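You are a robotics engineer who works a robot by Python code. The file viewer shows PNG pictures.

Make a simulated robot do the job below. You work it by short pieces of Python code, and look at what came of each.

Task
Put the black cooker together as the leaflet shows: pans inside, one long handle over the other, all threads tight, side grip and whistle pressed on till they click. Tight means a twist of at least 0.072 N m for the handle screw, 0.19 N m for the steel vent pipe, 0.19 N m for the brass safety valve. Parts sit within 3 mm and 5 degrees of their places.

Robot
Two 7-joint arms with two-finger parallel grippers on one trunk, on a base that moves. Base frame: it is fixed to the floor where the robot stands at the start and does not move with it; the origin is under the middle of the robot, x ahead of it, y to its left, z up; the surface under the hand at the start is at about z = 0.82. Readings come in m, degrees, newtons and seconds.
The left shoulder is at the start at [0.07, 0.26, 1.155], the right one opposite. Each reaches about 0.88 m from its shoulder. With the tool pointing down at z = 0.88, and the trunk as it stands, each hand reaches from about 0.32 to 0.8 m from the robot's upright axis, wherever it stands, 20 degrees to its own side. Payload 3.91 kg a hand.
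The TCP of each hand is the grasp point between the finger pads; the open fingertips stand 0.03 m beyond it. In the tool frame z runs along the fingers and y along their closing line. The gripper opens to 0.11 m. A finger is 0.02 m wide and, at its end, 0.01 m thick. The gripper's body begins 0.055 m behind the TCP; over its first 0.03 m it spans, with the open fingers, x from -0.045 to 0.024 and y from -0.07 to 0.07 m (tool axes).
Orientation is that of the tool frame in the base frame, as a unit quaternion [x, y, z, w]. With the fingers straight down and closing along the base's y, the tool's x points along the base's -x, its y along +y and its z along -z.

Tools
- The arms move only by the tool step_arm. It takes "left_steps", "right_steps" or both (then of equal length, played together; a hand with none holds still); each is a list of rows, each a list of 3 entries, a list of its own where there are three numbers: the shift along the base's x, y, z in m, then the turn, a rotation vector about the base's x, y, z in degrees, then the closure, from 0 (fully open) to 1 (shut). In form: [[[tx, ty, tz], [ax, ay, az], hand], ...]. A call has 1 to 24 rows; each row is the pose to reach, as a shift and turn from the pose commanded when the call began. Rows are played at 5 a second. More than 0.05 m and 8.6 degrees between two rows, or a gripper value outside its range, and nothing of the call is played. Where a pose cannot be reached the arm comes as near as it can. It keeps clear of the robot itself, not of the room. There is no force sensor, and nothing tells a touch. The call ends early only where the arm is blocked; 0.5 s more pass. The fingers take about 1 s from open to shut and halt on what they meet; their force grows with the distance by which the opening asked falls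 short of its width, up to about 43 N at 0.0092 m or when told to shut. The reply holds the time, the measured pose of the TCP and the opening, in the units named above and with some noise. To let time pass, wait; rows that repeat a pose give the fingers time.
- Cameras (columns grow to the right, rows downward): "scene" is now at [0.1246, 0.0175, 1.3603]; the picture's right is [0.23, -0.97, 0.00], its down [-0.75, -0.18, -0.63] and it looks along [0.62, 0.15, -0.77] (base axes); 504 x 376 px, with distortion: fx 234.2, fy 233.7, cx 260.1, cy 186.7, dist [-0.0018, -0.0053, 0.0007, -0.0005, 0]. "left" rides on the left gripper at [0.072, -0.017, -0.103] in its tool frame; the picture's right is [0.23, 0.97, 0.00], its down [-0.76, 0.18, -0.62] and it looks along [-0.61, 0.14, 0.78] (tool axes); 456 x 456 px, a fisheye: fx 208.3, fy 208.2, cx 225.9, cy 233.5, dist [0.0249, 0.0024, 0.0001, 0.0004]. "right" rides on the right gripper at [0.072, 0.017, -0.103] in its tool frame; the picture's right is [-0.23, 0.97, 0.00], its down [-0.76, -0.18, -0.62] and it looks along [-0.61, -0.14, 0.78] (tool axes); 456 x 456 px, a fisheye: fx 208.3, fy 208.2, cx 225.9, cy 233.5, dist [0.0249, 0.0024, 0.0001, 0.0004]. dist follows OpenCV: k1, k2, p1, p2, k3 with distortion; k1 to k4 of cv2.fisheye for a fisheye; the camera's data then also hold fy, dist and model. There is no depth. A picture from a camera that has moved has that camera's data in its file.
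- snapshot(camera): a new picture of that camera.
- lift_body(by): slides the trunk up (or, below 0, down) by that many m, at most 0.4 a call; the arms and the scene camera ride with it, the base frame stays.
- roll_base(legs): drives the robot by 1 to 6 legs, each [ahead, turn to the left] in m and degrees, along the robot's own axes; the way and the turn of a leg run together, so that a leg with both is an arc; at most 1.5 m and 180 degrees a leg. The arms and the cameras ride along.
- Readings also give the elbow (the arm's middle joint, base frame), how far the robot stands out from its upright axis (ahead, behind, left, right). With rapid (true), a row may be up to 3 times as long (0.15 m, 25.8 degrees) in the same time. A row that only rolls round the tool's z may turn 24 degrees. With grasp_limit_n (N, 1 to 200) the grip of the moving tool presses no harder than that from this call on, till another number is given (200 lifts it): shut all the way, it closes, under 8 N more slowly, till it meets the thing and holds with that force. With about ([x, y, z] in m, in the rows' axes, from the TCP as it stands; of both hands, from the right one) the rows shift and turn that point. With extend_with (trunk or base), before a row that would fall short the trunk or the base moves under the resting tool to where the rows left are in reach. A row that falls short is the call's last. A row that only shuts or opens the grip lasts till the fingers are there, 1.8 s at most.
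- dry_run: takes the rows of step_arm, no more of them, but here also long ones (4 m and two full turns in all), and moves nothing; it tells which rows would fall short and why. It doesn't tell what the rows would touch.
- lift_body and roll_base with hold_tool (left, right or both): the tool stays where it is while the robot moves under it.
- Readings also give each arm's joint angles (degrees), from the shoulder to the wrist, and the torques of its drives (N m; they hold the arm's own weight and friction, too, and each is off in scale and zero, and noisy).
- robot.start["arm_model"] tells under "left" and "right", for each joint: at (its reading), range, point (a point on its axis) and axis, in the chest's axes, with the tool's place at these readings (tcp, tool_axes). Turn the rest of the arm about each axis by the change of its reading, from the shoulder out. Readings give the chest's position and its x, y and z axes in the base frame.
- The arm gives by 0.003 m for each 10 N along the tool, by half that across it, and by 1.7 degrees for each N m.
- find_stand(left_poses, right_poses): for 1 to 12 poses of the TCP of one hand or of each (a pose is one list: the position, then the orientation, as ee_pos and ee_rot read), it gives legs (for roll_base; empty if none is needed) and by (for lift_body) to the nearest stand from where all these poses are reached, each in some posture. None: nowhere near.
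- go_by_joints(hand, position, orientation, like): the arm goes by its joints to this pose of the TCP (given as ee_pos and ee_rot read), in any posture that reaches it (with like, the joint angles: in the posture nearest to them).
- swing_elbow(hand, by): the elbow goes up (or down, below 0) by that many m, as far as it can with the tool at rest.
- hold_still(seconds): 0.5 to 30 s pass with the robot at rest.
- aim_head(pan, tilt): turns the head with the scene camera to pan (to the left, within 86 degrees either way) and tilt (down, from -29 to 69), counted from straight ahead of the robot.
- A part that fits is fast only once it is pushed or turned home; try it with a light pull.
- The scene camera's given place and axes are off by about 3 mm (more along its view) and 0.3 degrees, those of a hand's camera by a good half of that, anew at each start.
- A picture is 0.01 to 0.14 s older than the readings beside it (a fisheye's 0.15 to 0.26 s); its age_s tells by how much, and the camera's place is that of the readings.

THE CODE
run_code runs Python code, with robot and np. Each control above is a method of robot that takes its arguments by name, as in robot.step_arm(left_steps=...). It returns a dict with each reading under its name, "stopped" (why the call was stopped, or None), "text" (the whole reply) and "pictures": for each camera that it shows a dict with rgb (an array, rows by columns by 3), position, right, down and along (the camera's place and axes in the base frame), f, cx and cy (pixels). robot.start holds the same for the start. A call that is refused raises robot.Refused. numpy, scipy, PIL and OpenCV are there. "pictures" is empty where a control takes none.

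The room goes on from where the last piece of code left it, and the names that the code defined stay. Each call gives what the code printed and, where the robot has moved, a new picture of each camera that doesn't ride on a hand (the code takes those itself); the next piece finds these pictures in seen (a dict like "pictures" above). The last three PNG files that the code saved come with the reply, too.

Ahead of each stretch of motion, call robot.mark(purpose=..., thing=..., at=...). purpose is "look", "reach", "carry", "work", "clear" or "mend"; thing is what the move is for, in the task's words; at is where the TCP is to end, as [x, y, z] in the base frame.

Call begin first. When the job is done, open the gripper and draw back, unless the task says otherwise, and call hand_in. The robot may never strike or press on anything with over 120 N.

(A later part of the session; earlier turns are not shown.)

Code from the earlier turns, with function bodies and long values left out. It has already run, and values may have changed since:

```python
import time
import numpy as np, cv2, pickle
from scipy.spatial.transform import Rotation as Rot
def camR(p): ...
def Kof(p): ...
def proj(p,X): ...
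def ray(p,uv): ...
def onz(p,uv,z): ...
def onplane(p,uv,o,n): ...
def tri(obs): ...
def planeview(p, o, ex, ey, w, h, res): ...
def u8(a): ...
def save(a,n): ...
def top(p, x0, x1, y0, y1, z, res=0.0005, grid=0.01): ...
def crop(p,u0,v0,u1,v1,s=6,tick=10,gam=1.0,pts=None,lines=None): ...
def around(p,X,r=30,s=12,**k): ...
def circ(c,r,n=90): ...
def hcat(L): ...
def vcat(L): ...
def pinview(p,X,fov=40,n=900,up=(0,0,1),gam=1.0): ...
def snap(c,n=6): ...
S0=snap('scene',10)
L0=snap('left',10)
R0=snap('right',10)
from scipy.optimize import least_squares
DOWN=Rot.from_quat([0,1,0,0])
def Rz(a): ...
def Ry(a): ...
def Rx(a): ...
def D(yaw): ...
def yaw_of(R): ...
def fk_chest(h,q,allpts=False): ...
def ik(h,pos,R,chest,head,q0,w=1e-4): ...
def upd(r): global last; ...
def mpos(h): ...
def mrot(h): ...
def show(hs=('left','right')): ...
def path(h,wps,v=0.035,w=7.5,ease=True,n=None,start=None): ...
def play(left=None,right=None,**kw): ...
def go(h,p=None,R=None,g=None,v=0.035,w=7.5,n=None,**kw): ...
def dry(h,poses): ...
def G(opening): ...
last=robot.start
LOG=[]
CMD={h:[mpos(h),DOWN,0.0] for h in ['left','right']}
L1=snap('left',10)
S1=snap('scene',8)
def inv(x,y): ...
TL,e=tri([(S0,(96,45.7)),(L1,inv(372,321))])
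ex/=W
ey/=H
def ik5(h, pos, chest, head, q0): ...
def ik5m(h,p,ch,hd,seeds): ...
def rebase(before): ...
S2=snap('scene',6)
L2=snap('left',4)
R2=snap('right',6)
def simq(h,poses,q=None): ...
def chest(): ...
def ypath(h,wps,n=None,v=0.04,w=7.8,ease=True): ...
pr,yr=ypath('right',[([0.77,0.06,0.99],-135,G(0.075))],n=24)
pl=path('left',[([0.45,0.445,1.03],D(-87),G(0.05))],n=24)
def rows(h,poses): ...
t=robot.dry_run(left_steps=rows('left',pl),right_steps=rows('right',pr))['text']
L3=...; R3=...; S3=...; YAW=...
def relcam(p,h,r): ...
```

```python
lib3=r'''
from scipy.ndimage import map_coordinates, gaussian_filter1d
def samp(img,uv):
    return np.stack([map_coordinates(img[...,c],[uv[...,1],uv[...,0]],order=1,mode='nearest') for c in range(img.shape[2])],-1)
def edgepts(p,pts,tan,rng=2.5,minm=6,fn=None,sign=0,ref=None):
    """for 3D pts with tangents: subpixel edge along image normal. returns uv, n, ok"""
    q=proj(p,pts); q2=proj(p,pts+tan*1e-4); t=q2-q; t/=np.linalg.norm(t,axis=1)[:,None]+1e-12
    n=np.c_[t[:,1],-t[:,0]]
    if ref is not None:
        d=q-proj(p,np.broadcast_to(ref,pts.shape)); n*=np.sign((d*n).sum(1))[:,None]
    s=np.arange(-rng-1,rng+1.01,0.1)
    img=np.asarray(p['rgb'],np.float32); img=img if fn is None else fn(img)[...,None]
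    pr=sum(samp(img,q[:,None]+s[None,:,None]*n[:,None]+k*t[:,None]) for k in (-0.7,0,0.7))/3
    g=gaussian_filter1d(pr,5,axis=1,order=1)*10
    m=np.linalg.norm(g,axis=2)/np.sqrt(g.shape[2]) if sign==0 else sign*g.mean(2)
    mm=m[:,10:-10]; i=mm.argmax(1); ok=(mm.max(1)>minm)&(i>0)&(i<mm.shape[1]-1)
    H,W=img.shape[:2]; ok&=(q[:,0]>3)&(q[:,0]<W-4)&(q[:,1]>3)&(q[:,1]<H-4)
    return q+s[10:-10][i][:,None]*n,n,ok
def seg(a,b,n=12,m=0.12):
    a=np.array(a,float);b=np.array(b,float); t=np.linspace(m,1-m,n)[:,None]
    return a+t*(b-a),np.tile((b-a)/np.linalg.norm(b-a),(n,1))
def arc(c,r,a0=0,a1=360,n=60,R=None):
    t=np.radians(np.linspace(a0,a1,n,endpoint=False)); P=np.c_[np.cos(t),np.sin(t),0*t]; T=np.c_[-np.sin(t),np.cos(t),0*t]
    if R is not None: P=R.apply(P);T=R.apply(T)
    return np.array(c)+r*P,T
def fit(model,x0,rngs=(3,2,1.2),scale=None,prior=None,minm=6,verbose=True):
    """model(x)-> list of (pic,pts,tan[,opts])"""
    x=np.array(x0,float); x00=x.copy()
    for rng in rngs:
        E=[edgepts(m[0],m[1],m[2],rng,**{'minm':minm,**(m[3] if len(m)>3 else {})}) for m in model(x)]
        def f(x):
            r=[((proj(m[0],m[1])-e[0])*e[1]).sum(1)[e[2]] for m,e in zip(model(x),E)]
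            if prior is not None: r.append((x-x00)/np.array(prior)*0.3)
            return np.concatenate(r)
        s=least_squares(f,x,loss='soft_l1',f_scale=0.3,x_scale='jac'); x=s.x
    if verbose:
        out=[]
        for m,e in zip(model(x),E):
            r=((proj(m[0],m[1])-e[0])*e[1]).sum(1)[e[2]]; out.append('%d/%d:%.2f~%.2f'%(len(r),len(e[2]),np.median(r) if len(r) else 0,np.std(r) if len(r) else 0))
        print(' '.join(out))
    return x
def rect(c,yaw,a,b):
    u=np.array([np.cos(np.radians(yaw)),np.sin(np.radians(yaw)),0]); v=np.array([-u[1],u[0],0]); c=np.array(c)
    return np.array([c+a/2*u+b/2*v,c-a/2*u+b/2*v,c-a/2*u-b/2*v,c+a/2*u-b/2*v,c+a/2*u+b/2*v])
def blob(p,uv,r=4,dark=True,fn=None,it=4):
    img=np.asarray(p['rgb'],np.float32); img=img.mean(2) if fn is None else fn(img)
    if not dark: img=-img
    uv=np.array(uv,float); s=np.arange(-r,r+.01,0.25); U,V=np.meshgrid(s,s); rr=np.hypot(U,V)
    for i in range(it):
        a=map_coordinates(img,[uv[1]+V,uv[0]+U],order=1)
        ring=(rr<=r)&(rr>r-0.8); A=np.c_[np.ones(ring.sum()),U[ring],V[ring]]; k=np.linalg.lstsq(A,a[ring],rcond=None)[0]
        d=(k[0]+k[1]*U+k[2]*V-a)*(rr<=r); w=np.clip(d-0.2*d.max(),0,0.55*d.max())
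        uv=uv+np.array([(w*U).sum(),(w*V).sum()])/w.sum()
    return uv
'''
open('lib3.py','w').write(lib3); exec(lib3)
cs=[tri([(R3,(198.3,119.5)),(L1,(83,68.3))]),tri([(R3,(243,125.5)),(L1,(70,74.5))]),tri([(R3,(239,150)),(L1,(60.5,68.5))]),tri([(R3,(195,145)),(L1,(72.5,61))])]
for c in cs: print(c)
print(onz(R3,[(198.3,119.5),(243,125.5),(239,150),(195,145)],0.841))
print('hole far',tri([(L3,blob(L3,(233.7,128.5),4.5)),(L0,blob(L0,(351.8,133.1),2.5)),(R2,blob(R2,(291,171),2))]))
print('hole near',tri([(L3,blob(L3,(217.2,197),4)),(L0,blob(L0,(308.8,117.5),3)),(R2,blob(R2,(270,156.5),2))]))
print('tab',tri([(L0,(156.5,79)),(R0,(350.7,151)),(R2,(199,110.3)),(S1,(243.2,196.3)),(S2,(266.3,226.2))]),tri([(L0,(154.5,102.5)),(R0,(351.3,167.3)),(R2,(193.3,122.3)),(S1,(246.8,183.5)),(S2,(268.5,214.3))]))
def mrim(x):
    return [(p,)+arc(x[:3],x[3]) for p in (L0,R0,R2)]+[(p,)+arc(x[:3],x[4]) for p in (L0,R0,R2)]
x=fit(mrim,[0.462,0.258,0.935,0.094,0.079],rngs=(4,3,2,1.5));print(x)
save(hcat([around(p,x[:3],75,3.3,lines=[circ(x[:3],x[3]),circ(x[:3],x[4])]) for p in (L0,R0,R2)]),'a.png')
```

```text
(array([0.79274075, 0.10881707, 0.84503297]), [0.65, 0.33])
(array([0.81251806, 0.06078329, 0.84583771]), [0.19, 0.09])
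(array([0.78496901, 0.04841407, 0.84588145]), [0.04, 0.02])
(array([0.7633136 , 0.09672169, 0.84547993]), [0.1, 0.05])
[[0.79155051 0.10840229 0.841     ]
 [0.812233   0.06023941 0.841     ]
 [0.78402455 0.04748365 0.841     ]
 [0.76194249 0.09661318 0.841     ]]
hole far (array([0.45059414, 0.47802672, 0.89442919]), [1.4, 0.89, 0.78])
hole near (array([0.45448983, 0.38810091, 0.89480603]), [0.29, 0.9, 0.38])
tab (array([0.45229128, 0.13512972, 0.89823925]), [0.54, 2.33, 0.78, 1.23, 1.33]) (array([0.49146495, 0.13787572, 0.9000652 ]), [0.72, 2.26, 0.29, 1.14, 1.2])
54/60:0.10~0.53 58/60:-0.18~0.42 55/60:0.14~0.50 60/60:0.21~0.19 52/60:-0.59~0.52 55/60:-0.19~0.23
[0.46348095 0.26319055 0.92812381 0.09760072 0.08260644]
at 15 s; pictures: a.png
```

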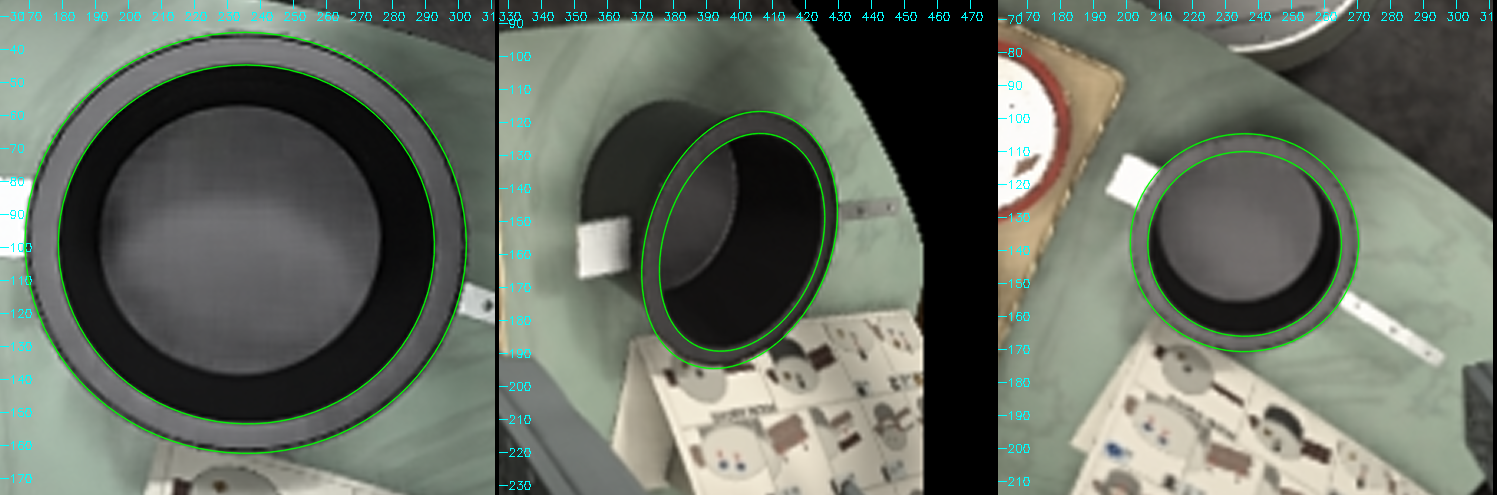

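```python
lib4=r'''
from scipy.ndimage import gaussian_filter
from scipy.sparse import lil_matrix
def gray(p):
    if 'gray' not in p: p['gray']=np.log(np.asarray(p['rgb'],np.float32).mean(2)+8)
    return p['gray']
def rectify(p,X,ex,ey,half,res):
    s=np.arange(-half,half+1)*res; U,V=np.meshgrid(s,s)
    m=proj(p,X+U[...,None]*ex+V[...,None]*ey).astype(np.float32)
    return cv2.remap(gray(p),m[...,0],m[...,1],cv2.INTER_CUBIC),m
def pixsize(p,X,ex,ey):
    J=np.array([proj(p,X+ex*1e-3)-proj(p,X),proj(p,X+ey*1e-3)-proj(p,X)])*1e3
    return 1/np.linalg.svd(J)[1].min()
def inside(p,m):
    H,W=p['rgb'].shape[:2]
    if m[...,0].min()<2 or m[...,1].min()<2 or m[...,0].max()>W-3 or m[...,1].max()>H-3: return False
    if p['model']=='fisheye' and np.hypot(m[...,0]-p['cx'],m[...,1]-p['cy']).max()>232: return False
    return True
def match(pA,pB,X,ex,ey,size=0.022,srch=0.009,thr=0.8):
    a,b=pixsize(pA,X,ex,ey),pixsize(pB,X,ex,ey); px=max(a,b); res=px/2.5
    h=int(max(size,7*px)/res); s=int(srch/res)+2
    A,mA=rectify(pA,X,ex,ey,h+s,res); B,mB=rectify(pB,X,ex,ey,h+s,res)
    if not(inside(pA,mA[s:-s,s:-s]) and inside(pB,mB[s:-s,s:-s])): return None
    f=lambda I,q:gaussian_filter(I,np.sqrt(max(px*px-q*q,0)+0.3*px*px)/res*0.6)-gaussian_filter(I,8)
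    A=f(A,a)[s:-s,s:-s];B=f(B,b)
    gy,gx=np.gradient(A); ev=np.linalg.eigvalsh([[np.mean(gx*gx),np.mean(gx*gy)],[np.mean(gx*gy),np.mean(gy*gy)]])
    if ev[0]<0.25*ev[1] or A.std()<0.004: return None
    C=cv2.matchTemplate(B.astype(np.float32),A.astype(np.float32),cv2.TM_CCOEFF_NORMED); j,i=np.unravel_index(C.argmax(),C.shape)
    if C.max()<thr or min(i,j)<1 or max(i,j)>=2*s: return None
    g=np.array([C[j,i+1]-C[j,i-1],C[j+1,i]-C[j-1,i]])/2
    hxy=(C[j+1,i+1]-C[j+1,i-1]-C[j-1,i+1]+C[j-1,i-1])/4
    Hh=np.array([[C[j,i+1]-2*C[j,i]+C[j,i-1],hxy],[hxy,C[j+1,i]-2*C[j,i]+C[j-1,i]]]); d=-np.linalg.solve(Hh,g)
    if abs(d).max()>1.5: return None
    return proj(pB,X+(i-s+d[0])*res*ex+(j-s+d[1])*res*ey)
def adj(p,d):
    """apply correction d=(t mm,r deg) in camera axes"""
    R=camR(p); q=dict(p); q['position']=p['position']+R@(np.array(d[:3])*1e-3); R=R@Rot.from_rotvec(np.radians(d[3:6])).as_matrix()
    q['right'],q['down'],q['along']=R.T; return q
'''
open('lib4.py','w').write(lib4); exec(lib4)
V={'S0':S0,'S1':S1,'S2':S2,'S3':S3,'L0':L0,'L1':L1,'L2':L2,'L3':L3,'R0':R0,'R2':R2,'R3':R3}
ZT=0.8215
X_=np.array([1.,0,0]);Y_=np.array([0,1.,0]);Z_=np.array([0,0,1.])
def greenish(p,X,r=0.022):
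    s=np.linspace(-r,r,9);U,W=np.meshgrid(s,s); m=proj(p,X+U[...,None]*X_+W[...,None]*Y_)
    if not inside(p,m): return False
    c=samp(p['rgb'],m); return bool(((c[...,1]>c[...,0]*1.06)&(c[...,1]>45)).all())
def tracks_table(V,step=0.03):
    out=[]
    for x in np.arange(0.34,0.95,step):
        for y in np.arange(-0.36,0.66,step):
            X=np.array([x,y,ZT]); vs=[k for k in V if greenish(V[k],X)]
            if len(vs)<2: continue
            vs.sort(key=lambda k:pixsize(V[k],X,X_,Y_)); o={vs[0]:proj(V[vs[0]],X)}
            for k in vs[1:]:
                m=match(V[vs[0]],V[k],X,X_,Y_)
                if m is not None: o[k]=m
            if len(o)>1: out.append((X,'table',o))
    return out
def tracks_leaf(V,step=0.04):
    out=[]
    for u in np.arange(0.04,0.41,step):
        for v in np.arange(0.03,0.28,step):
            X=TL+u*ex+v*ey; vs=[k for k in V if inside(V[k],proj(V[k],X[None])) and (V[k]['position']-X)@np.cross(ey,ex)>0.05]
            vs.sort(key=lambda k:pixsize(V[k],X,ex,ey)); 
            for ref in vs[:2]:
                o={ref:proj(V[ref],X)}
                for k in vs:
                    if k==ref: continue
                    m=match(V[ref],V[k],X,ex,ey,srch=0.014,thr=0.85)
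                    if m is not None: o[k]=m
                if len(o)>1: out.append((X,'leaf',o)); break
    return out
t=time.time(); TRK=tracks_table(V)+tracks_leaf(V); print(len(TRK),time.time()-t)
from collections import Counter
print(Counter((k,tp) for X,tp,o in TRK for k in o))
```

```text
120 8.244272708892822
Counter({('L1', 'leaf'): 51, ('S1', 'leaf'): 48, ('S0', 'leaf'): 46, ('S2', 'leaf'): 46, ('S3', 'leaf'): 42, ('R2', 'leaf'): 38, ('S0', 'table'): 30, ('S1', 'table'): 29, ('L0', 'table'): 28, ('L0', 'leaf'): 27, ('S2', 'table'): 26, ('L3', 'leaf'): 26, ('L3', 'table'): 23, ('S3', 'table'): 23, ('R0', 'leaf'): 11, ('R2', 'table'): 6, ('R0', 'table'): 3, ('R3', 'table'): 3})
at 15 s; pictures: none, as the robot has not moved
```

```python
def ptrack(X,names,r=2.2,maxd=2.5,dark=True):
    o={}
    for k in names:
        q=proj(V[k],X); rr=max(r,0.0042/pixsize(V[k],np.array(X),X_,Y_))
        try: b=blob(V[k],q,rr,dark)
        except Exception: continue
        if np.linalg.norm(b-q)<maxd: o[k]=b
    return o
PT=[]
for uv in [(353,150),(354.3,159.5),(355.5,170),(393.7,154.7),(396.2,164.5),(399.3,175.5)]:
    X=onz(S1,blob(S1,uv,2.2),0.8405); o=ptrack(X,['S1','L0','R0','R2']); PT.append((X,'pt',o))
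for uv in [(372.2,155.3),(376,176.5)]:
    X=onz(S1,blob(S1,uv,2.2),0.838); o=ptrack(X,['S1','L0','R0','R2']); PT.append((X,'pt',o))
for uv in [(293.8,189),(302,189),(287.5,193.3),(301.5,195),(315.5,197),(294.3,197.7),(284.8,199),(293.7,203.7),(307.8,205.7),(317.7,204),(286,206),(300.5,208.3),(291.5,212),(300,215.3),(308.5,214.8),(315,210.3)]:
    X=onz(S1,blob(S1,uv,2.2),0.834); o=ptrack(X,['S1','L0','R0','R2'],r=2); PT.append((X,'pt',o))
for X in ([0.4506,0.478,0.8945],[0.4545,0.388,0.8945]):
    PT.append((np.array(X),'pt',ptrack(np.array(X),['S1','S2','L0','L3','R2','R0'] if X[1]>0.4 else ['S2','L0','L3','R2'])))
for X,_,o in PT: print(list(o),tri([(V[k],o[k]) for k in o]) if len(o)>1 else None)
def bundle(V,TRK,sp=0.7,sr=0.08,verbose=True):
    names=list(V); cams=['scene','left','right']; TRK=[t for t in TRK if len(t[2])>1]
    X0=np.array([t[0] for t in TRK]); N=len(TRK); off=18+6*len(names)+1
    idx={k:[i for i,t in enumerate(TRK) if k in t[2]] for k in names}; uv={k:np.array([TRK[i][2][k] for i in idx[k]]).reshape(-1,2) for k in names}
    tab=[i for i,t in enumerate(TRK) if t[1]=='table']
    pri=np.r_[[3,3,5,.3,.3,.3],[1.7,1.7,3,.17,.17,.17]*2,np.tile([sp]*3+[sr]*3,len(names))]
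    def f(x):
        P=X0+x[off:].reshape(-1,3)*1e-3; r=[]
        for j,k in enumerate(names):
            if not idx[k]: continue
            c=cams.index(V[k]['cam']); r.append(((proj(adj(V[k],x[6*c:6*c+6]+x[18+6*j:24+6*j]),P[idx[k]])-uv[k])/0.25).ravel())
        r.append((P[tab,2]*1e3-ZT*1e3-x[off-1])/0.2); r.append(x[:off-1]/pri); r.append(x[off:]/30)
        return np.concatenate(r)
    x=np.zeros(off+3*N); M=lil_matrix((len(f(x)),len(x)),dtype=int); row=0
    for j,k in enumerate(names):
        c=cams.index(V[k]['cam'])
        for i in idx[k]:
            M[row:row+2,6*c:6*c+6]=1;M[row:row+2,18+6*j:24+6*j]=1;M[row:row+2,off+3*i:off+3*i+3]=1;row+=2
    for i in tab: M[row,off-1]=1;M[row,off+3*i+2]=1;row+=1
    nobs=row
    for i in list(range(off-1))+list(range(off,len(x))): M[row,i]=1;row+=1
    from scipy.optimize._numdiff import approx_derivative, group_columns
    from scipy.sparse import csr_matrix, diags
    M=csr_matrix(M); grp=group_columns(M)
    for it in range(10):
        r=f(x); J=approx_derivative(f,x,method='2-point',abs_step=1e-4,sparsity=(M,grp))
        w=np.ones(len(r)); w[:nobs]=1/(1+(r[:nobs]/(6 if it<3 else 2))**2)
        Hs=(J.T@diags(w)@J).toarray(); x=x-np.linalg.solve(Hs,J.T@(w*r))
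    sd=np.sqrt(np.diag(np.linalg.inv(Hs)))
    if verbose:
        print('median px',np.median(abs(f(x)[:nobs]))*0.25,'ztable',ZT+x[off-1]*1e-3,sd[off-1])
        for c in range(3): print(cams[c],x[6*c:6*c+6].round(2),'+-',sd[6*c:6*c+6].round(2))
        for j,k in enumerate(names): print(k,len(idx[k]),x[18+6*j:24+6*j].round(2))
    MO={c:x[6*i:6*i+6] for i,c in enumerate(cams)}
    W={k:adj(V[k],MO[V[k]['cam']]+x[18+6*j:24+6*j]) for j,k in enumerate(names)}
    return MO,W,X0+x[off:].reshape(-1,3)*1e-3
MO,Wv,PX=bundle(V,TRK+PT)
print(PX[-len(PT):].round(4))
```

```text
['S1', 'L0', 'R0'] (array([ 0.76565556, -0.14700925,  0.83829281]), [0.38, 0.79, 0.67])
['S1', 'L0', 'R2'] (array([ 0.7160144 , -0.15073899,  0.83770941]), [0.77, 1.61, 1.6])
['S1', 'L0', 'R2'] (array([ 0.66912735, -0.15325549,  0.83750943]), [1.06, 1.72, 1.69])
['S1', 'L0', 'R0', 'R2'] (array([ 0.7695852 , -0.2768789 ,  0.83981552]), [0.47, 1.82, 1.31, 1.19])
['S1', 'L0', 'R0', 'R2'] (array([ 0.72224211, -0.27853606,  0.83919798]), [0.75, 1.65, 1.96, 1.59])
['S1', 'R0', 'R2'] (array([ 0.66893103, -0.27754147,  0.84992442]), [0.84, 1.55, 0.76])
['S1', 'R0', 'R2'] (array([ 0.74845034, -0.20626602,  0.83810776]), [0.96, 0.62, 0.57])
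['S1', 'L0', 'R0', 'R2'] (array([ 0.65700422, -0.21200189,  0.83571695]), [1.32, 0.65, 0.83, 0.01])
['S1', 'L0', 'R0'] (array([0.56159003, 0.020223  , 0.83042853]), [0.23, 0.88, 0.83])
['S1', 'R0', 'R2'] (array([ 0.55636527, -0.0036328 ,  0.84609252]), [0.64, 1.16, 0.45])
['S1', 'R0', 'R2'] (array([0.5333137 , 0.03251907, 0.84122161]), [0.84, 1.06, 0.58])
['S1', 'R2'] (array([ 0.53135042, -0.00406924,  0.84781859]), [0.05, 0.04])
['S1', 'R2'] (array([ 0.53503415, -0.04252033,  0.84565785]), [0.16, 0.13])
['S1', 'L0', 'R2'] (array([0.52562296, 0.0129908 , 0.83586453]), [0.58, 1.32, 1.28])
['S1', 'L0', 'R0', 'R2'] (array([0.51947301, 0.04091745, 0.83109748]), [0.59, 1.05, 0.22, 0.93])
['S1', 'L0', 'R2'] (array([0.50672053, 0.01127754, 0.8323961 ]), [0.76, 2.41, 2.03])
['S1', 'L0', 'R2'] (array([ 0.50705995, -0.02627552,  0.83414745]), [0.54, 1.27, 1.2])
['S1', 'R2'] (array([ 0.51303023, -0.05007397,  0.84435835]), [0.13, 0.11])
['S1'] None
['S1', 'R2'] (array([ 0.48886788, -0.0064473 ,  0.84453821]), [0.16, 0.13])
['S1', 'L0', 'R2'] (array([0.47789337, 0.01368241, 0.83367726]), [0.56, 1.92, 1.6])
['S1', 'R2'] (array([ 0.46589959, -0.007686  ,  0.84480279]), [0.13, 0.1])
['S1', 'R2'] (array([ 0.47529662, -0.0304622 ,  0.84195437]), [0.2, 0.16])
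['S1', 'L0', 'R2'] (array([ 0.49684481, -0.04634506,  0.83500972]), [0.45, 1.23, 1.14])
['S1', 'L0', 'L3', 'R2', 'R0'] (array([0.4503726 , 0.47840144, 0.89233953]), [0.3, 1.37, 0.9, 0.77, 0.71])
['S2', 'L0', 'L3', 'R2'] (array([0.45372482, 0.38846051, 0.89439113]), [0.5, 1.17, 0.58, 0.38])
median px 0.05107591728733496 ztable 0.8227702667358942 1.0267529537469648
scene [ 0.38 -0.46  1.49 -0.45  0.01 -0.1 ] +- [1.   1.16 1.09 0.08 0.07 0.08]
left [ 1.45  0.66 -0.1   0.11  0.03 -0.03] +- [0.64 0.77 0.74 0.08 0.07 0.07]
right [-2.18  0.99 -2.44 -0.08  0.23  0.19] +- [0.81 0.94 1.02 0.09 0.08 0.08]
S0 76 [ 0.03 -0.11  0.14 -0.01 -0.02 -0.01]
S1 101 [-0.13 -0.25  0.09 -0.02 -0.01 -0.02]
S2 73 [ 0.05  0.2  -0.05  0.    0.01  0.  ]
S3 65 [ 0.07  0.14 -0.15 -0.    0.02  0.02]
L0 70 [ 0.57  0.27 -0.19 -0.04  0.    0.01]
L1 51 [-0.2  -0.18 -0.11  0.06  0.03 -0.04]
L2 0 [0. 0. 0. 0. 0. 0.]
L3 51 [-0.13  0.01  0.3   0.01 -0.03  0.03]
R0 25 [-0.15 -0.08 -0.01  0.04  0.    0.12]
R2 67 [-0.14  0.14  0.05 -0.04  0.06 -0.07]
R3 3 [-0.08  0.11 -0.17 -0.01 -0.02 -0.01]
[[ 0.5929  0.2831  0.8476]
 [ 0.7668 -0.1475  0.8337]
 [ 0.724  -0.1536  0.828 ]
 [ 0.6764 -0.1561  0.828 ]
 [ 0.771  -0.2773  0.8324]
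 [ 0.7266 -0.2817  0.8296]
 [ 0.6721 -0.2803  0.8393]
 [ 0.7537 -0.2088  0.8313]
 [ 0.6589 -0.2129  0.8316]
 [ 0.5637  0.0193  0.8262]
 [ 0.5558 -0.0024  0.8457]
 [ 0.5329  0.0338  0.8361]
 [ 0.5346 -0.0053  0.8369]
 [ 0.5383 -0.0442  0.8349]
 [ 0.5287  0.0122  0.8272]
 [ 0.5198  0.0419  0.8336]
 [ 0.5089  0.011   0.8252]
 [ 0.5096 -0.0274  0.8267]
 [ 0.5158 -0.0519  0.8341]
 [ 0.4913 -0.0077  0.8344]
 [ 0.4777  0.0136  0.8289]
 [ 0.4679 -0.009   0.835 ]
 [ 0.4774 -0.0319  0.8319]
 [ 0.4979 -0.0474  0.8291]
 [ 0.4506  0.4787  0.8969]
 [ 0.455   0.3899  0.8983]]
at 15 s; pictures: none, as the robot has not moved
```

```python
def C(p): return adj(p,MO[p['cam']])
def ptrack(X,names,r=2.2,maxd=1.3,dark=True):
    o={}
    for k in names:
        q=proj(C(V[k]),X); rr=max(r,0.0042/pixsize(V[k],np.array(X),X_,Y_))
        try: b=blob(V[k],q,rr,dark)
        except Exception: continue
        if np.linalg.norm(b-q)<maxd: o[k]=b
    return o
PT=[]
def add(uv,zs,names,r=2.2):
    b=blob(S1,uv,2.2); best=None
    for z in zs:
        X=onz(C(S1),b,z); o=ptrack(X,names,r)
        if best is None or len(o)>len(best[2]): best=(X,'pt',o)
    PT.append(best)
for uv in [(353,150),(354.3,159.5),(355.5,170),(393.7,154.7),(396.2,164.5),(399.3,175.5)]: add(uv,[0.843,0.839,0.835],['S1','L0','R0','R2'])
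for uv in [(372.2,155.3),(376,176.5)]: add(uv,[0.836,0.84,0.832],['S1','L0','R0','R2'])
for uv in [(293.8,189),(302,189),(287.5,193.3),(301.5,195),(315.5,197),(294.3,197.7),(284.8,199),(293.7,203.7),(307.8,205.7),(317.7,204),(286,206),(300.5,208.3),(291.5,212),(300,215.3),(308.5,214.8),(315,210.3)]: add(uv,[0.834,0.831,0.837],['S1','L0','R0','R2'],2)
for X in ([0.4506,0.4787,0.897],[0.455,0.3899,0.897]):
    PT.append((np.array(X),'pt',ptrack(np.array(X),['S1','S2','L0','L3','R2','R0'] if X[1]>0.4 else ['S2','L0','L3','R2'])))
MO,Wv,PX=bundle(V,TRK+PT,sp=0.3,sr=0.03)
n=sum(len(t[2])>1 for t in PT)
for t_,P_ in zip([t for t in PT if len(t[2])>1],PX[-n:]): print(list(t_[2]),P_.round(4),[round(float(np.linalg.norm(proj(Wv[k],P_)-t_[2][k])),2) for k in t_[2]])
cs=[tri([(C(R3),(198.3,119.5)),(C(L1),(83,68.3))]),tri([(C(R3),(243,125.5)),(C(L1),(70,74.5))]),tri([(C(R3),(239,150)),(C(L1),(60.5,68.5))]),tri([(C(R3),(195,145)),(C(L1),(72.5,61))])]
for c in cs: print(c)
print('bottom',tri([(C(L1),(76,55)),(C(R2),(150,178)),(C(S1),(279.5,140)),(C(R0),(321.3,238.8))]))
print('tab',tri([(C(L0),(156.5,79)),(C(R0),(350.7,151)),(C(R2),(199,110.3)),(C(S1),(243.2,196.3)),(C(S2),(266.3,226.2))]),tri([(C(L0),(154.5,102.5)),(C(R0),(351.3,167.3)),(C(R2),(193.3,122.3)),(C(S1),(246.8,183.5)),(C(S2),(268.5,214.3))]))
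def mrim(x):
    return [(C(p),)+arc(x[:3],x[3]) for p in (L0,R0,R2)]+[(C(p),)+arc(x[:3],x[4]) for p in (L0,R0,R2)]
xr=fit(mrim,[0.463,0.263,0.928,0.097,0.0826],rngs=(3,2,1.5));print(xr)
```

```text
median px 0.04990933271622566 ztable 0.8234237905406724 0.62421980600873
scene [ 0.43  0.02  0.16 -0.38  0.04 -0.14] +- [0.73 0.91 0.61 0.06 0.05 0.04]
left [ 0.93  1.58 -0.49  0.11  0.11 -0.08] +- [0.41 0.5  0.39 0.06 0.05 0.05]
right [-0.95  1.47 -4.1  -0.13  0.14  0.23] +- [0.58 0.7  0.57 0.07 0.05 0.04]
S0 76 [-0.02 -0.06  0.05 -0.   -0.   -0.  ]
S1 102 [-0.08 -0.04  0.04  0.   -0.   -0.  ]
S2 74 [ 0.04  0.07 -0.05 -0.    0.   -0.01]
S3 65 [ 0.07  0.03 -0.05 -0.    0.01  0.01]
L0 78 [ 0.17  0.25 -0.17 -0.02  0.02 -0.01]
L1 51 [-0.07 -0.18 -0.05  0.01 -0.   -0.  ]
L2 0 [0. 0. 0. 0. 0. 0.]
L3 51 [-0.08 -0.02  0.22  0.01 -0.02  0.01]
R0 39 [-0.06  0.01 -0.05  0.   -0.01  0.02]
R2 70 [ 0.05  0.05  0.05 -0.01  0.02 -0.01]
R3 3 [-0.02 -0.01 -0.04  0.   -0.    0.  ]
['S1', 'R0', 'R2'] [ 0.7495 -0.1463  0.8455] [0.16, 0.15, 0.05]
['S1', 'L0', 'R0', 'R2'] [ 0.7113 -0.1502  0.8395] [0.19, 1.59, 0.36, 0.71]
['S1', 'R0', 'R2'] [ 0.6602 -0.1522  0.8449] [0.07, 0.07, 0.03]
['S1', 'L0', 'R0', 'R2'] [ 0.7558 -0.271   0.8472] [0.17, 0.05, 0.21, 0.69]
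['S1', 'L0', 'R0', 'R2'] [ 0.7116 -0.2737  0.8467] [0.11, 0.03, 0.14, 0.05]
['S1', 'L0', 'R0', 'R2'] [ 0.6667 -0.2769  0.846 ] [0.17, 0.12, 0.41, 0.18]
['S1', 'L0', 'R0', 'R2'] [ 0.7425 -0.2069  0.8411] [0.05, 0.1, 0.91, 0.59]
['S1', 'L0', 'R0', 'R2'] [ 0.652  -0.2114  0.8417] [0.35, 0.18, 0.14, 0.61]
['S1', 'L0', 'R0', 'R2'] [0.5498 0.0177 0.8376] [0.26, 0.2, 0.34, 0.49]
['S1', 'L0', 'R0', 'R2'] [ 0.5565 -0.0043  0.8371] [0.04, 0.11, 0.15, 0.21]
['S1', 'L0', 'R0', 'R2'] [0.5319 0.0332 0.8371] [0.09, 0.1, 0.17, 0.17]
['S1', 'L0', 'R0', 'R2'] [ 0.5341 -0.0059  0.8372] [0.19, 0.23, 0.37, 0.17]
['S1', 'L0', 'R0', 'R2'] [ 0.5369 -0.045   0.8365] [0.27, 0.06, 0.26, 0.04]
['S1', 'L0', 'R0', 'R2'] [0.523  0.0124 0.8342] [0.13, 0.23, 0.29, 0.59]
['S1', 'R0', 'R2'] [0.5105 0.0381 0.8355] [0.23, 0.21, 0.18]
['S1', 'L0', 'R0', 'R2'] [0.4995 0.0116 0.8382] [0.12, 0.1, 0.16, 0.4]
['S1', 'L0', 'R0', 'R2'] [ 0.5021 -0.0268  0.837 ] [0.08, 0.11, 0.21, 0.14]
['S1', 'L0', 'R0', 'R2'] [ 0.5147 -0.0525  0.8362] [0.08, 0.01, 0.15, 0.36]
['S1', 'L0', 'R0', 'R2'] [0.4875 0.0305 0.8372] [0.21, 0.18, 0.37, 0.46]
['S1', 'L0', 'R0', 'R2'] [ 0.4902 -0.0087  0.8368] [0.04, 0.08, 0.19, 0.55]
['S1', 'L0', 'R0', 'R2'] [0.4721 0.013  0.8369] [0.14, 0.23, 0.36, 0.15]
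['S1', 'L0', 'R0', 'R2'] [ 0.4668 -0.0095  0.8376] [0.15, 0.1, 0.11, 0.46]
['S1', 'L0', 'R0', 'R2'] [ 0.4743 -0.0318  0.8369] [0.04, 0.11, 0.34, 0.41]
['S1', 'L0', 'R0', 'R2'] [ 0.4921 -0.0472  0.8368] [0.15, 0.28, 0.32, 0.32]
['S1', 'S2', 'L0', 'L3', 'R2', 'R0'] [0.4503 0.4785 0.8987] [0.08, 0.06, 0.6, 0.1, 0.51, 0.34]
['S2', 'L0', 'L3', 'R2'] [0.4551 0.3895 0.8992] [0.27, 0.19, 0.07, 0.85]
(array([0.79286835, 0.10926252, 0.84560893]), [0.54, 0.27])
(array([0.81296183, 0.0606406 , 0.8462387 ]), [0.1, 0.05])
(array([0.78509228, 0.04827509, 0.84654537]), [0.15, 0.08])
(array([0.76315232, 0.09715374, 0.84628368]), [0.1, 0.06])
bottom (array([0.7625339 , 0.09631856, 0.82946243]), [0.74, 1.22, 0.42, 0.65])
tab (array([0.45142384, 0.13532013, 0.89670502]), [0.21, 0.29, 0.6, 0.48, 0.1]) (array([0.49087362, 0.13811316, 0.89837937]), [0.03, 0.16, 0.21, 0.04, 0.11])
55/60:-0.01~0.25 58/60:0.09~0.49 58/60:0.26~0.55 60/60:0.08~0.16 52/60:-0.18~0.31 55/60:-0.08~0.28
[0.46327153 0.26436151 0.93280448 0.09694375 0.08196967]
at 15 s; pictures: none, as the robot has not moved
```

```python
def planeviewC(p,*a): return planeview(C(p),*a)
save(hcat([top(C(R3),0.73,0.85,0.02,0.15,0.838,0.0002,0.01),top(C(L1),0.73,0.85,0.02,0.15,0.838,0.0002,0.01)]),'a.png')
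lf=np.array([P_ for t_,P_ in zip([t for t in TRK+PT if len(t[2])>1],PX) if t_[1]=='leaf']); 
from scipy.optimize import least_squares as lsq
k=lsq(lambda k:lf[:,0]-(k[0]+k[1]*lf[:,1]+k[2]*lf[:,2]),[0,0,0.6],loss='soft_l1',f_scale=0.001).x; print(k)
nL=np.array([1,-k[1],-k[2]]);nL/=np.linalg.norm(nL); ex=np.cross(Z_,nL);ex/=-np.linalg.norm(ex); ey=np.cross(nL,ex); ey*=-np.sign(ey[2])
TL=TL-nL*((TL-np.array([k[0],0,0]))@nL); print(TL,ex,ey)
save(vcat([planeviewC(L0,TL+ex*0.29+ey*0.2,ex,ey,0.15,0.1,0.00015)]),'b.png')
save(planeviewC(L3,TL+ex*0.02+ey*0.12,ex,ey,0.3,0.18,0.0002),'c.png')
```

```text
[0.09777855 0.02749888 0.58211404]
[0.75296572 0.67078904 1.09384275] [-0.02748849 -0.99962212  0.        ] [-0.50275253  0.01382513 -0.86431983]
at 15 s; pictures: a.png, b.png, c.png
```

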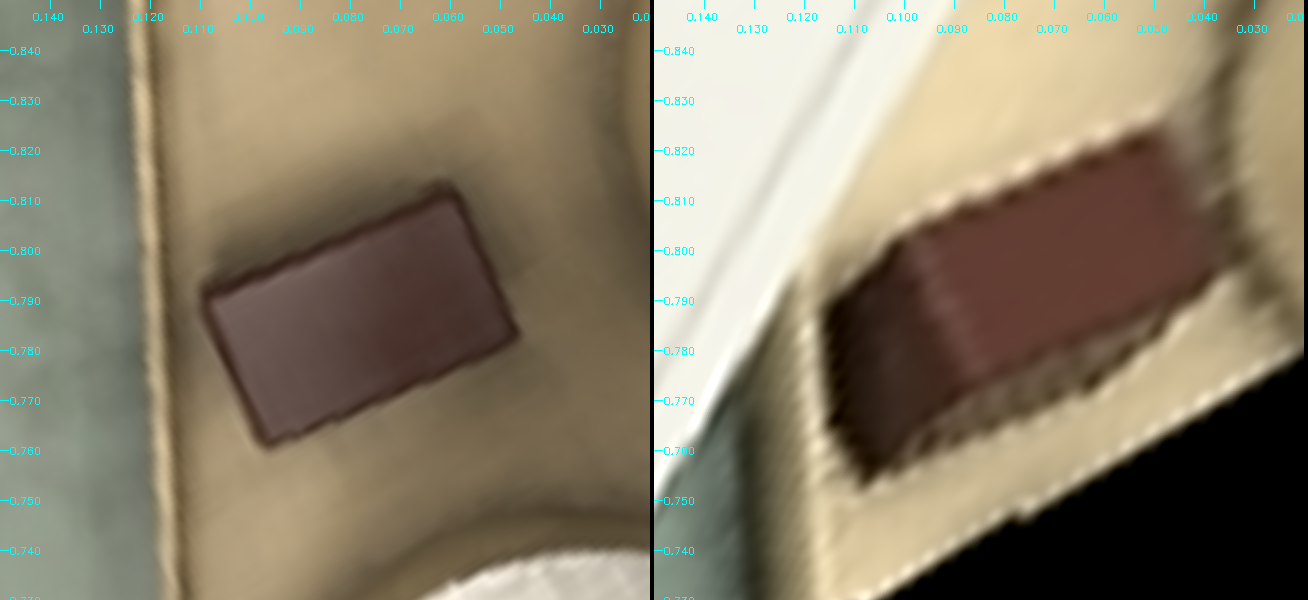

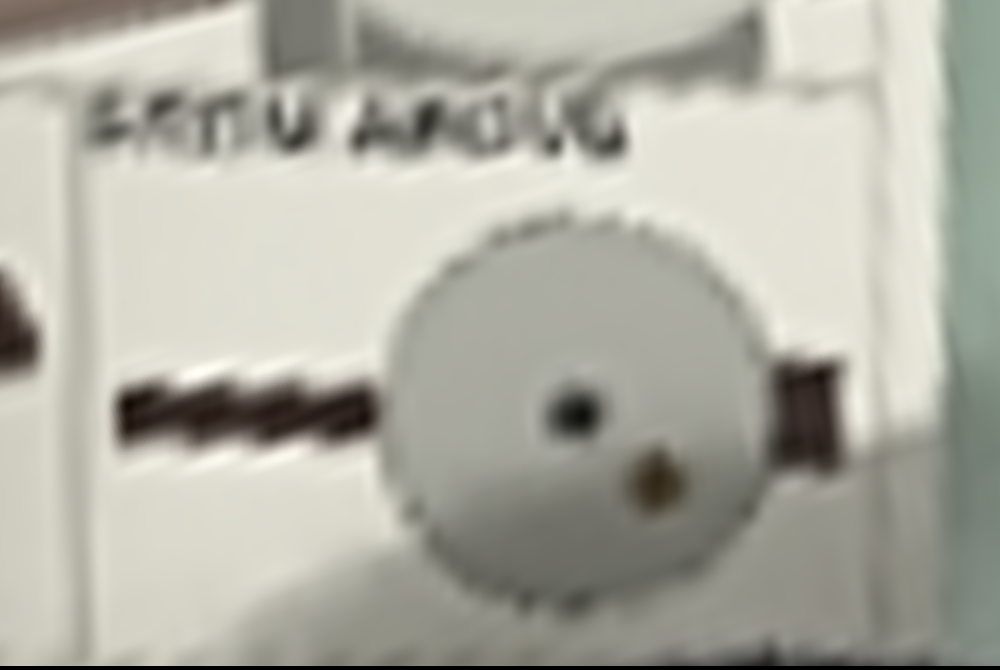

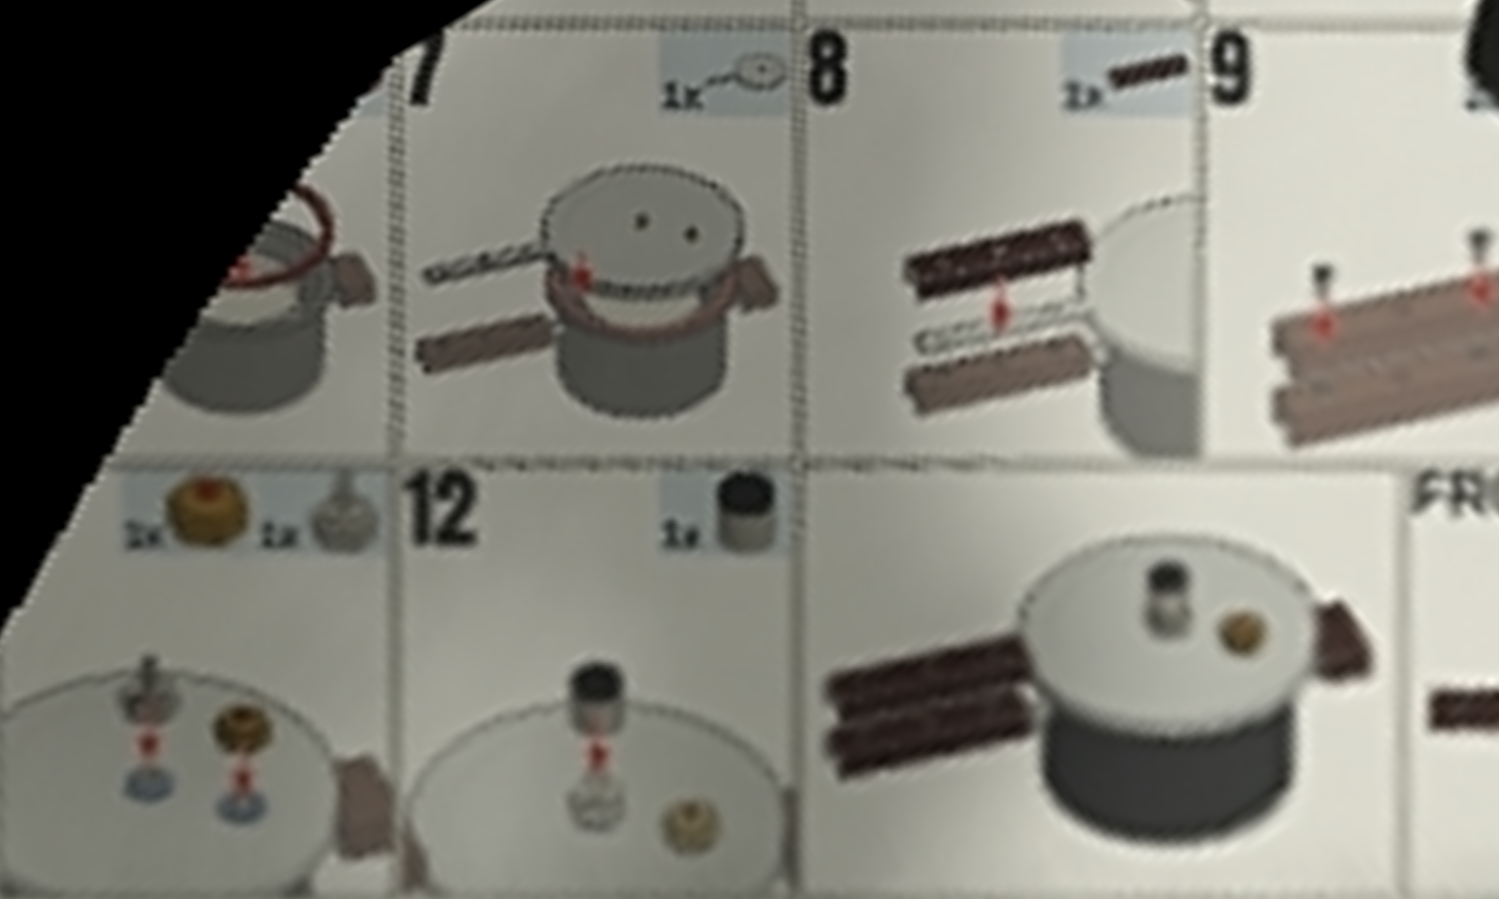

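```python
MT={'right':np.array([0.072,0.017,-0.103]),'left':np.array([0.072,-0.017,-0.103])}
def nomR(s):
    a=np.array([-0.072,-0.017*s,0.0]); az=np.arctan2(0.017*s,0.072)
    return a
print(Rot.from_matrix(camR(R0)).inv().apply([0,0,-1]), (DOWN.inv()*Rot.from_matrix(camR(R0))).as_matrix().T.round(4), (DOWN.inv()*Rot.from_matrix(camR(L0))).as_matrix().T.round(4))
gc=np.array([0.7885,0.0788,0.846]); gy=-156.7
xt=D(gy).apply([1,0,0]); print(xt)
gp=gc-0.003*xt
pr,yr=ypath('right',[([gp[0],gp[1],0.893],gy,G(0.064))],n=8)
pl,yl=ypath('left',[([0.4518,0.456,0.945],-86.9,G(0.04))],n=8)
robot.mark(purpose='reach',thing='side grip',at=[float(gp[0]),float(gp[1]),0.862])
play(left=pl,right=pr); YAW={'right':yr,'left':yl}; show()
R4=snap('right');L4=snap('left')
print(relcam(R4,'right',last),relcam(L4,'left',last))
save(crop(R4,140,100,320,260,7,tick=10,gam=0.7),'a.png'); save(crop(L4,140,80,320,260,5,tick=10),'b.png')
```

```text
[-3.81316630e-04 -6.22727263e-01  7.82438886e-01] [[-2.254e-01  9.743e-01 -4.000e-04]
 [-7.623e-01 -1.766e-01 -6.227e-01]
 [-6.068e-01 -1.401e-01  7.824e-01]] [[ 2.264e-01  9.740e-01  3.000e-04]
 [-7.625e-01  1.775e-01 -6.222e-01]
 [-6.061e-01  1.406e-01  7.828e-01]]
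[0.91844638 0.3955455  0.        ]
left pos [0.4507 0.4552 0.947 ] err(mm) [-1.1 -0.8  2. ] rerr [ 0.17 -0.16  0.14] yaw -86.8 open 0.0406
   q [89.3, -6.4, -128.4, 68.1, -53.6, 12.5, 35.7] tq [24.91, 0.46, 5.43, -1.39, -0.07, -0.01, 0.1]
right pos [0.7866 0.0765 0.894 ] err(mm) [ 0.9 -1.1  1. ] rerr [-0.11 -0.02  0.02] yaw -156.7 open 0.0644
   q [80.6, 48.5, -121.2, 74.2, -51.6, 3.6, -38.2] tq [20.18, 3.57, 5.15, -1.25, 0.17, 0.12, 0.22]
   t 17.7 stopped None chest [0.0848, 0.0351, 1.3622] base [0.0865, 0.034, 46.4]
(array([ 0.0721,  0.0172, -0.1026]), array([-27.56, -34.67,  98.82])) (array([ 0.0725, -0.0163, -0.1025]), array([-32.38, -25.96,  73.83]))
at 18 s; pictures: scene, a.png, b.png
```

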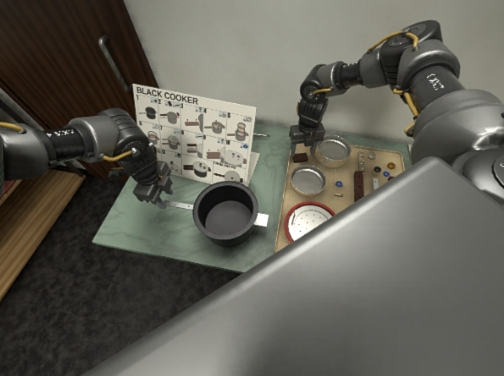

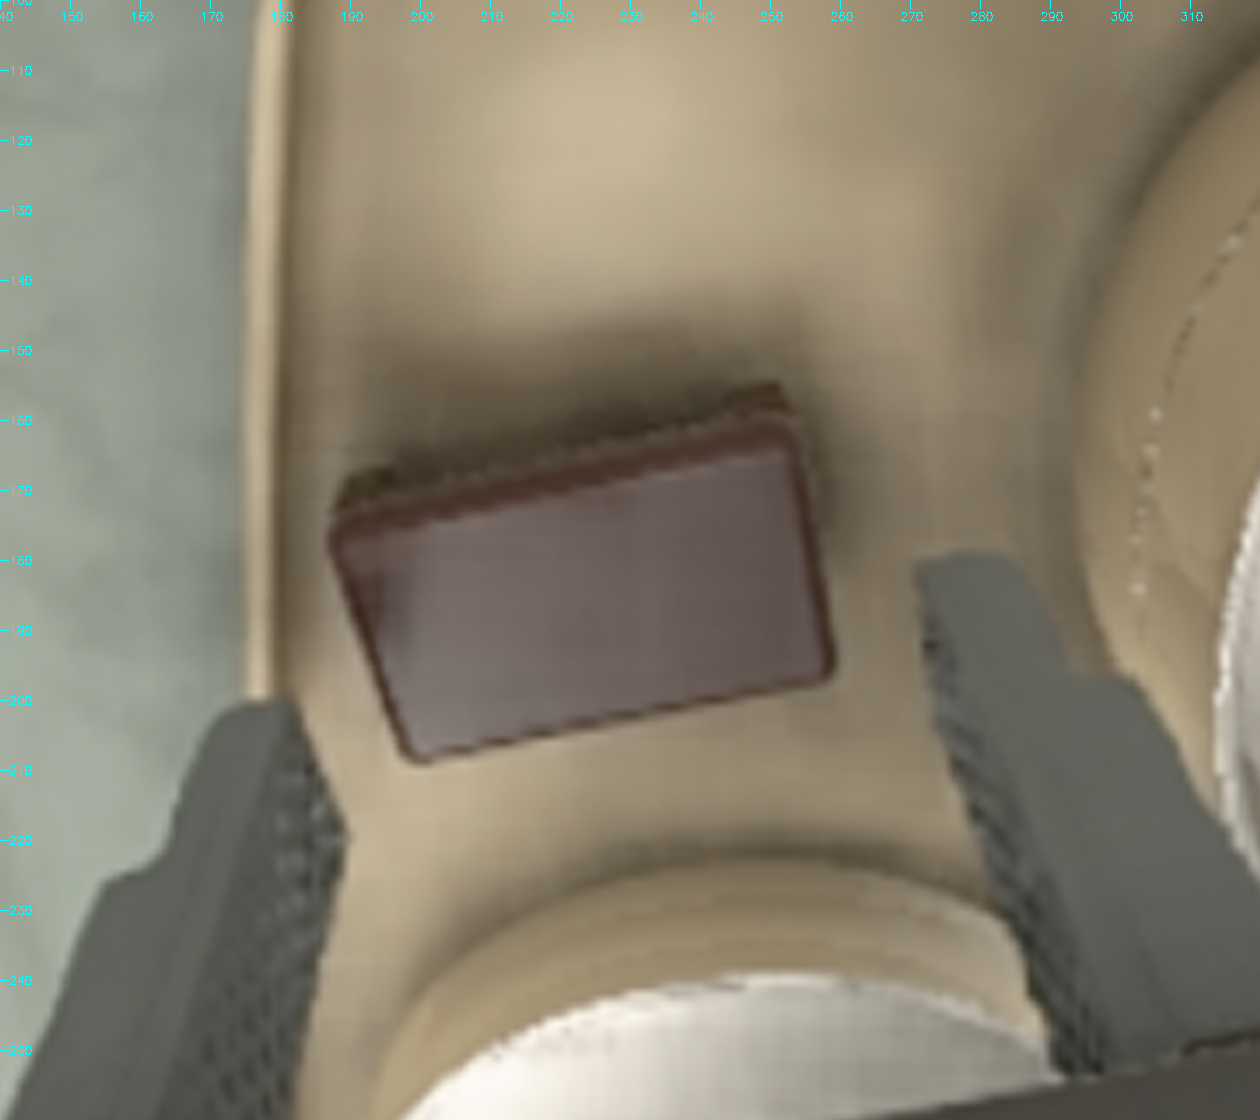

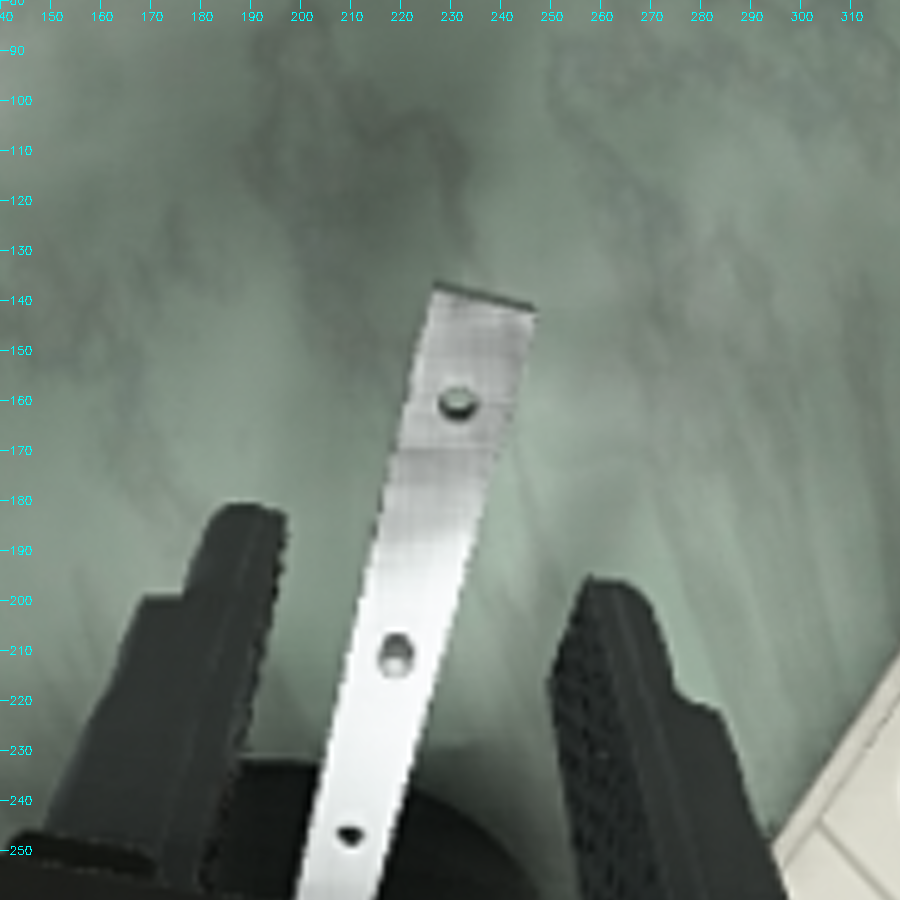

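```python
def nomR(s):
    az=np.radians(13.05)*s; t=np.radians(38.5)
    al=np.array([-np.sin(t)*np.cos(az),-np.sin(t)*np.sin(az),np.cos(t)]); r=np.array([-np.sin(az),np.cos(az),0]); return np.array([r,np.cross(al,r),al]).T
MR={'right':nomR(1),'left':nomR(-1)}
def tool(p):
    h=p['cam']; R=camR(p)@MR[h].T; return p['position']-R@MT[h],Rot.from_matrix(R)
def toolerr(p):
    t,R=tool(p); h=p['cam']; return ((t-CMD[h][0])*1e3).round(2),(R*CMD[h][1].inv()).as_rotvec(degrees=True).round(2)
def intool(p):
    """calibrated camera expressed in the tool frame"""
    h=p['cam']; q=dict(p); q['position']=MT[h].copy(); q['right'],q['down'],q['along']=MR[h].T; return adj(q,MO[h])
print(toolerr(R4),toolerr(L4))
def fingers(o):
    return [np.array([[.01,s*o/2,-0.03],[.01,s*o/2,.03],[-.01,s*o/2,.03],[-.01,s*o/2,-.03]]) for s in (1,-1)]+[np.array([[.01,s*o/2,.03],[.01,s*(o/2+.01),.03]]) for s in (1,-1)]
save(vcat([crop(intool(R4),150,165,320,260,8,lines=fingers(0.064),gam=0.7),crop(intool(L4),140,165,310,260,8,lines=fingers(0.04),gam=0.6)]),'a.png')
def mgrip(x):
    r=rect(x[:3],x[3],x[4],x[5]); out=[]
    for p,es in ((R3,(0,1,2,3)),(R4,(1,2,3)),(L1,(0,))):
        out+=[(C(p),)+seg(r[i],r[i+1])+(dict(ref=x[:3],sign=1),) for i in es]
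    return out
print(rect([0.7885,0.0788,0.846],-66.7,0.0525,0.031))
xg=fit(mgrip,[0.7885,0.0788,0.846,-66.7,0.0525,0.031],rngs=(2.5,2,1.5)); print(xg)
save(crop(C(R4),170,140,280,220,10,lines=[rect(xg[:3],*xg[3:]),rect(xg[:3]-[0,0,0.018],*xg[3:])],gam=0.7),'b.png')
for uv in [(233.7,128.5)]: pass
print('far',tri([(C(L4),(231.4,160.6)),(C(L3),blob(L3,(233.7,128.5),4.5)),(C(L0),blob(L0,(351.8,133.1),2.5)),(C(S1),blob(S1,(119.6,172),2.2))]))
print('near',tri([(C(L4),blob(L4,(210,247),5)),(C(L3),blob(L3,(217.2,197),4)),(C(L0),blob(L0,(308.8,117.5),3))]))
```

```text
(array([ 0.64, -1.25,  0.88]), array([-0.21,  0.18, -0.16])) (array([-0.76, -0.4 ,  1.61]), array([ 0.08, -0.02,  0.1 ]))
[[0.81311899 0.06082174 0.846     ]
 [0.79235285 0.10904017 0.846     ]
 [0.76388101 0.09677826 0.846     ]
 [0.78464715 0.04855983 0.846     ]
 [0.81311899 0.06082174 0.846     ]]
11/12:-0.06~0.10 12/12:-0.52~0.12 12/12:0.53~0.15 12/12:0.15~0.10 12/12:0.25~0.10 12/12:-0.28~0.10 12/12:-0.11~0.16 12/12:0.09~0.05
[ 7.87936245e-01  7.84845255e-02  8.47216532e-01 -6.69272107e+01
  5.48899914e-02  3.41069187e-02]
far (array([0.4499777 , 0.47870833, 0.89875995]), [0.58, 0.21, 0.23, 0.26])
near (array([0.45532447, 0.38920636, 0.89836365]), [0.19, 0.07, 0.08])
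at 18 s; pictures: a.png, b.png
```

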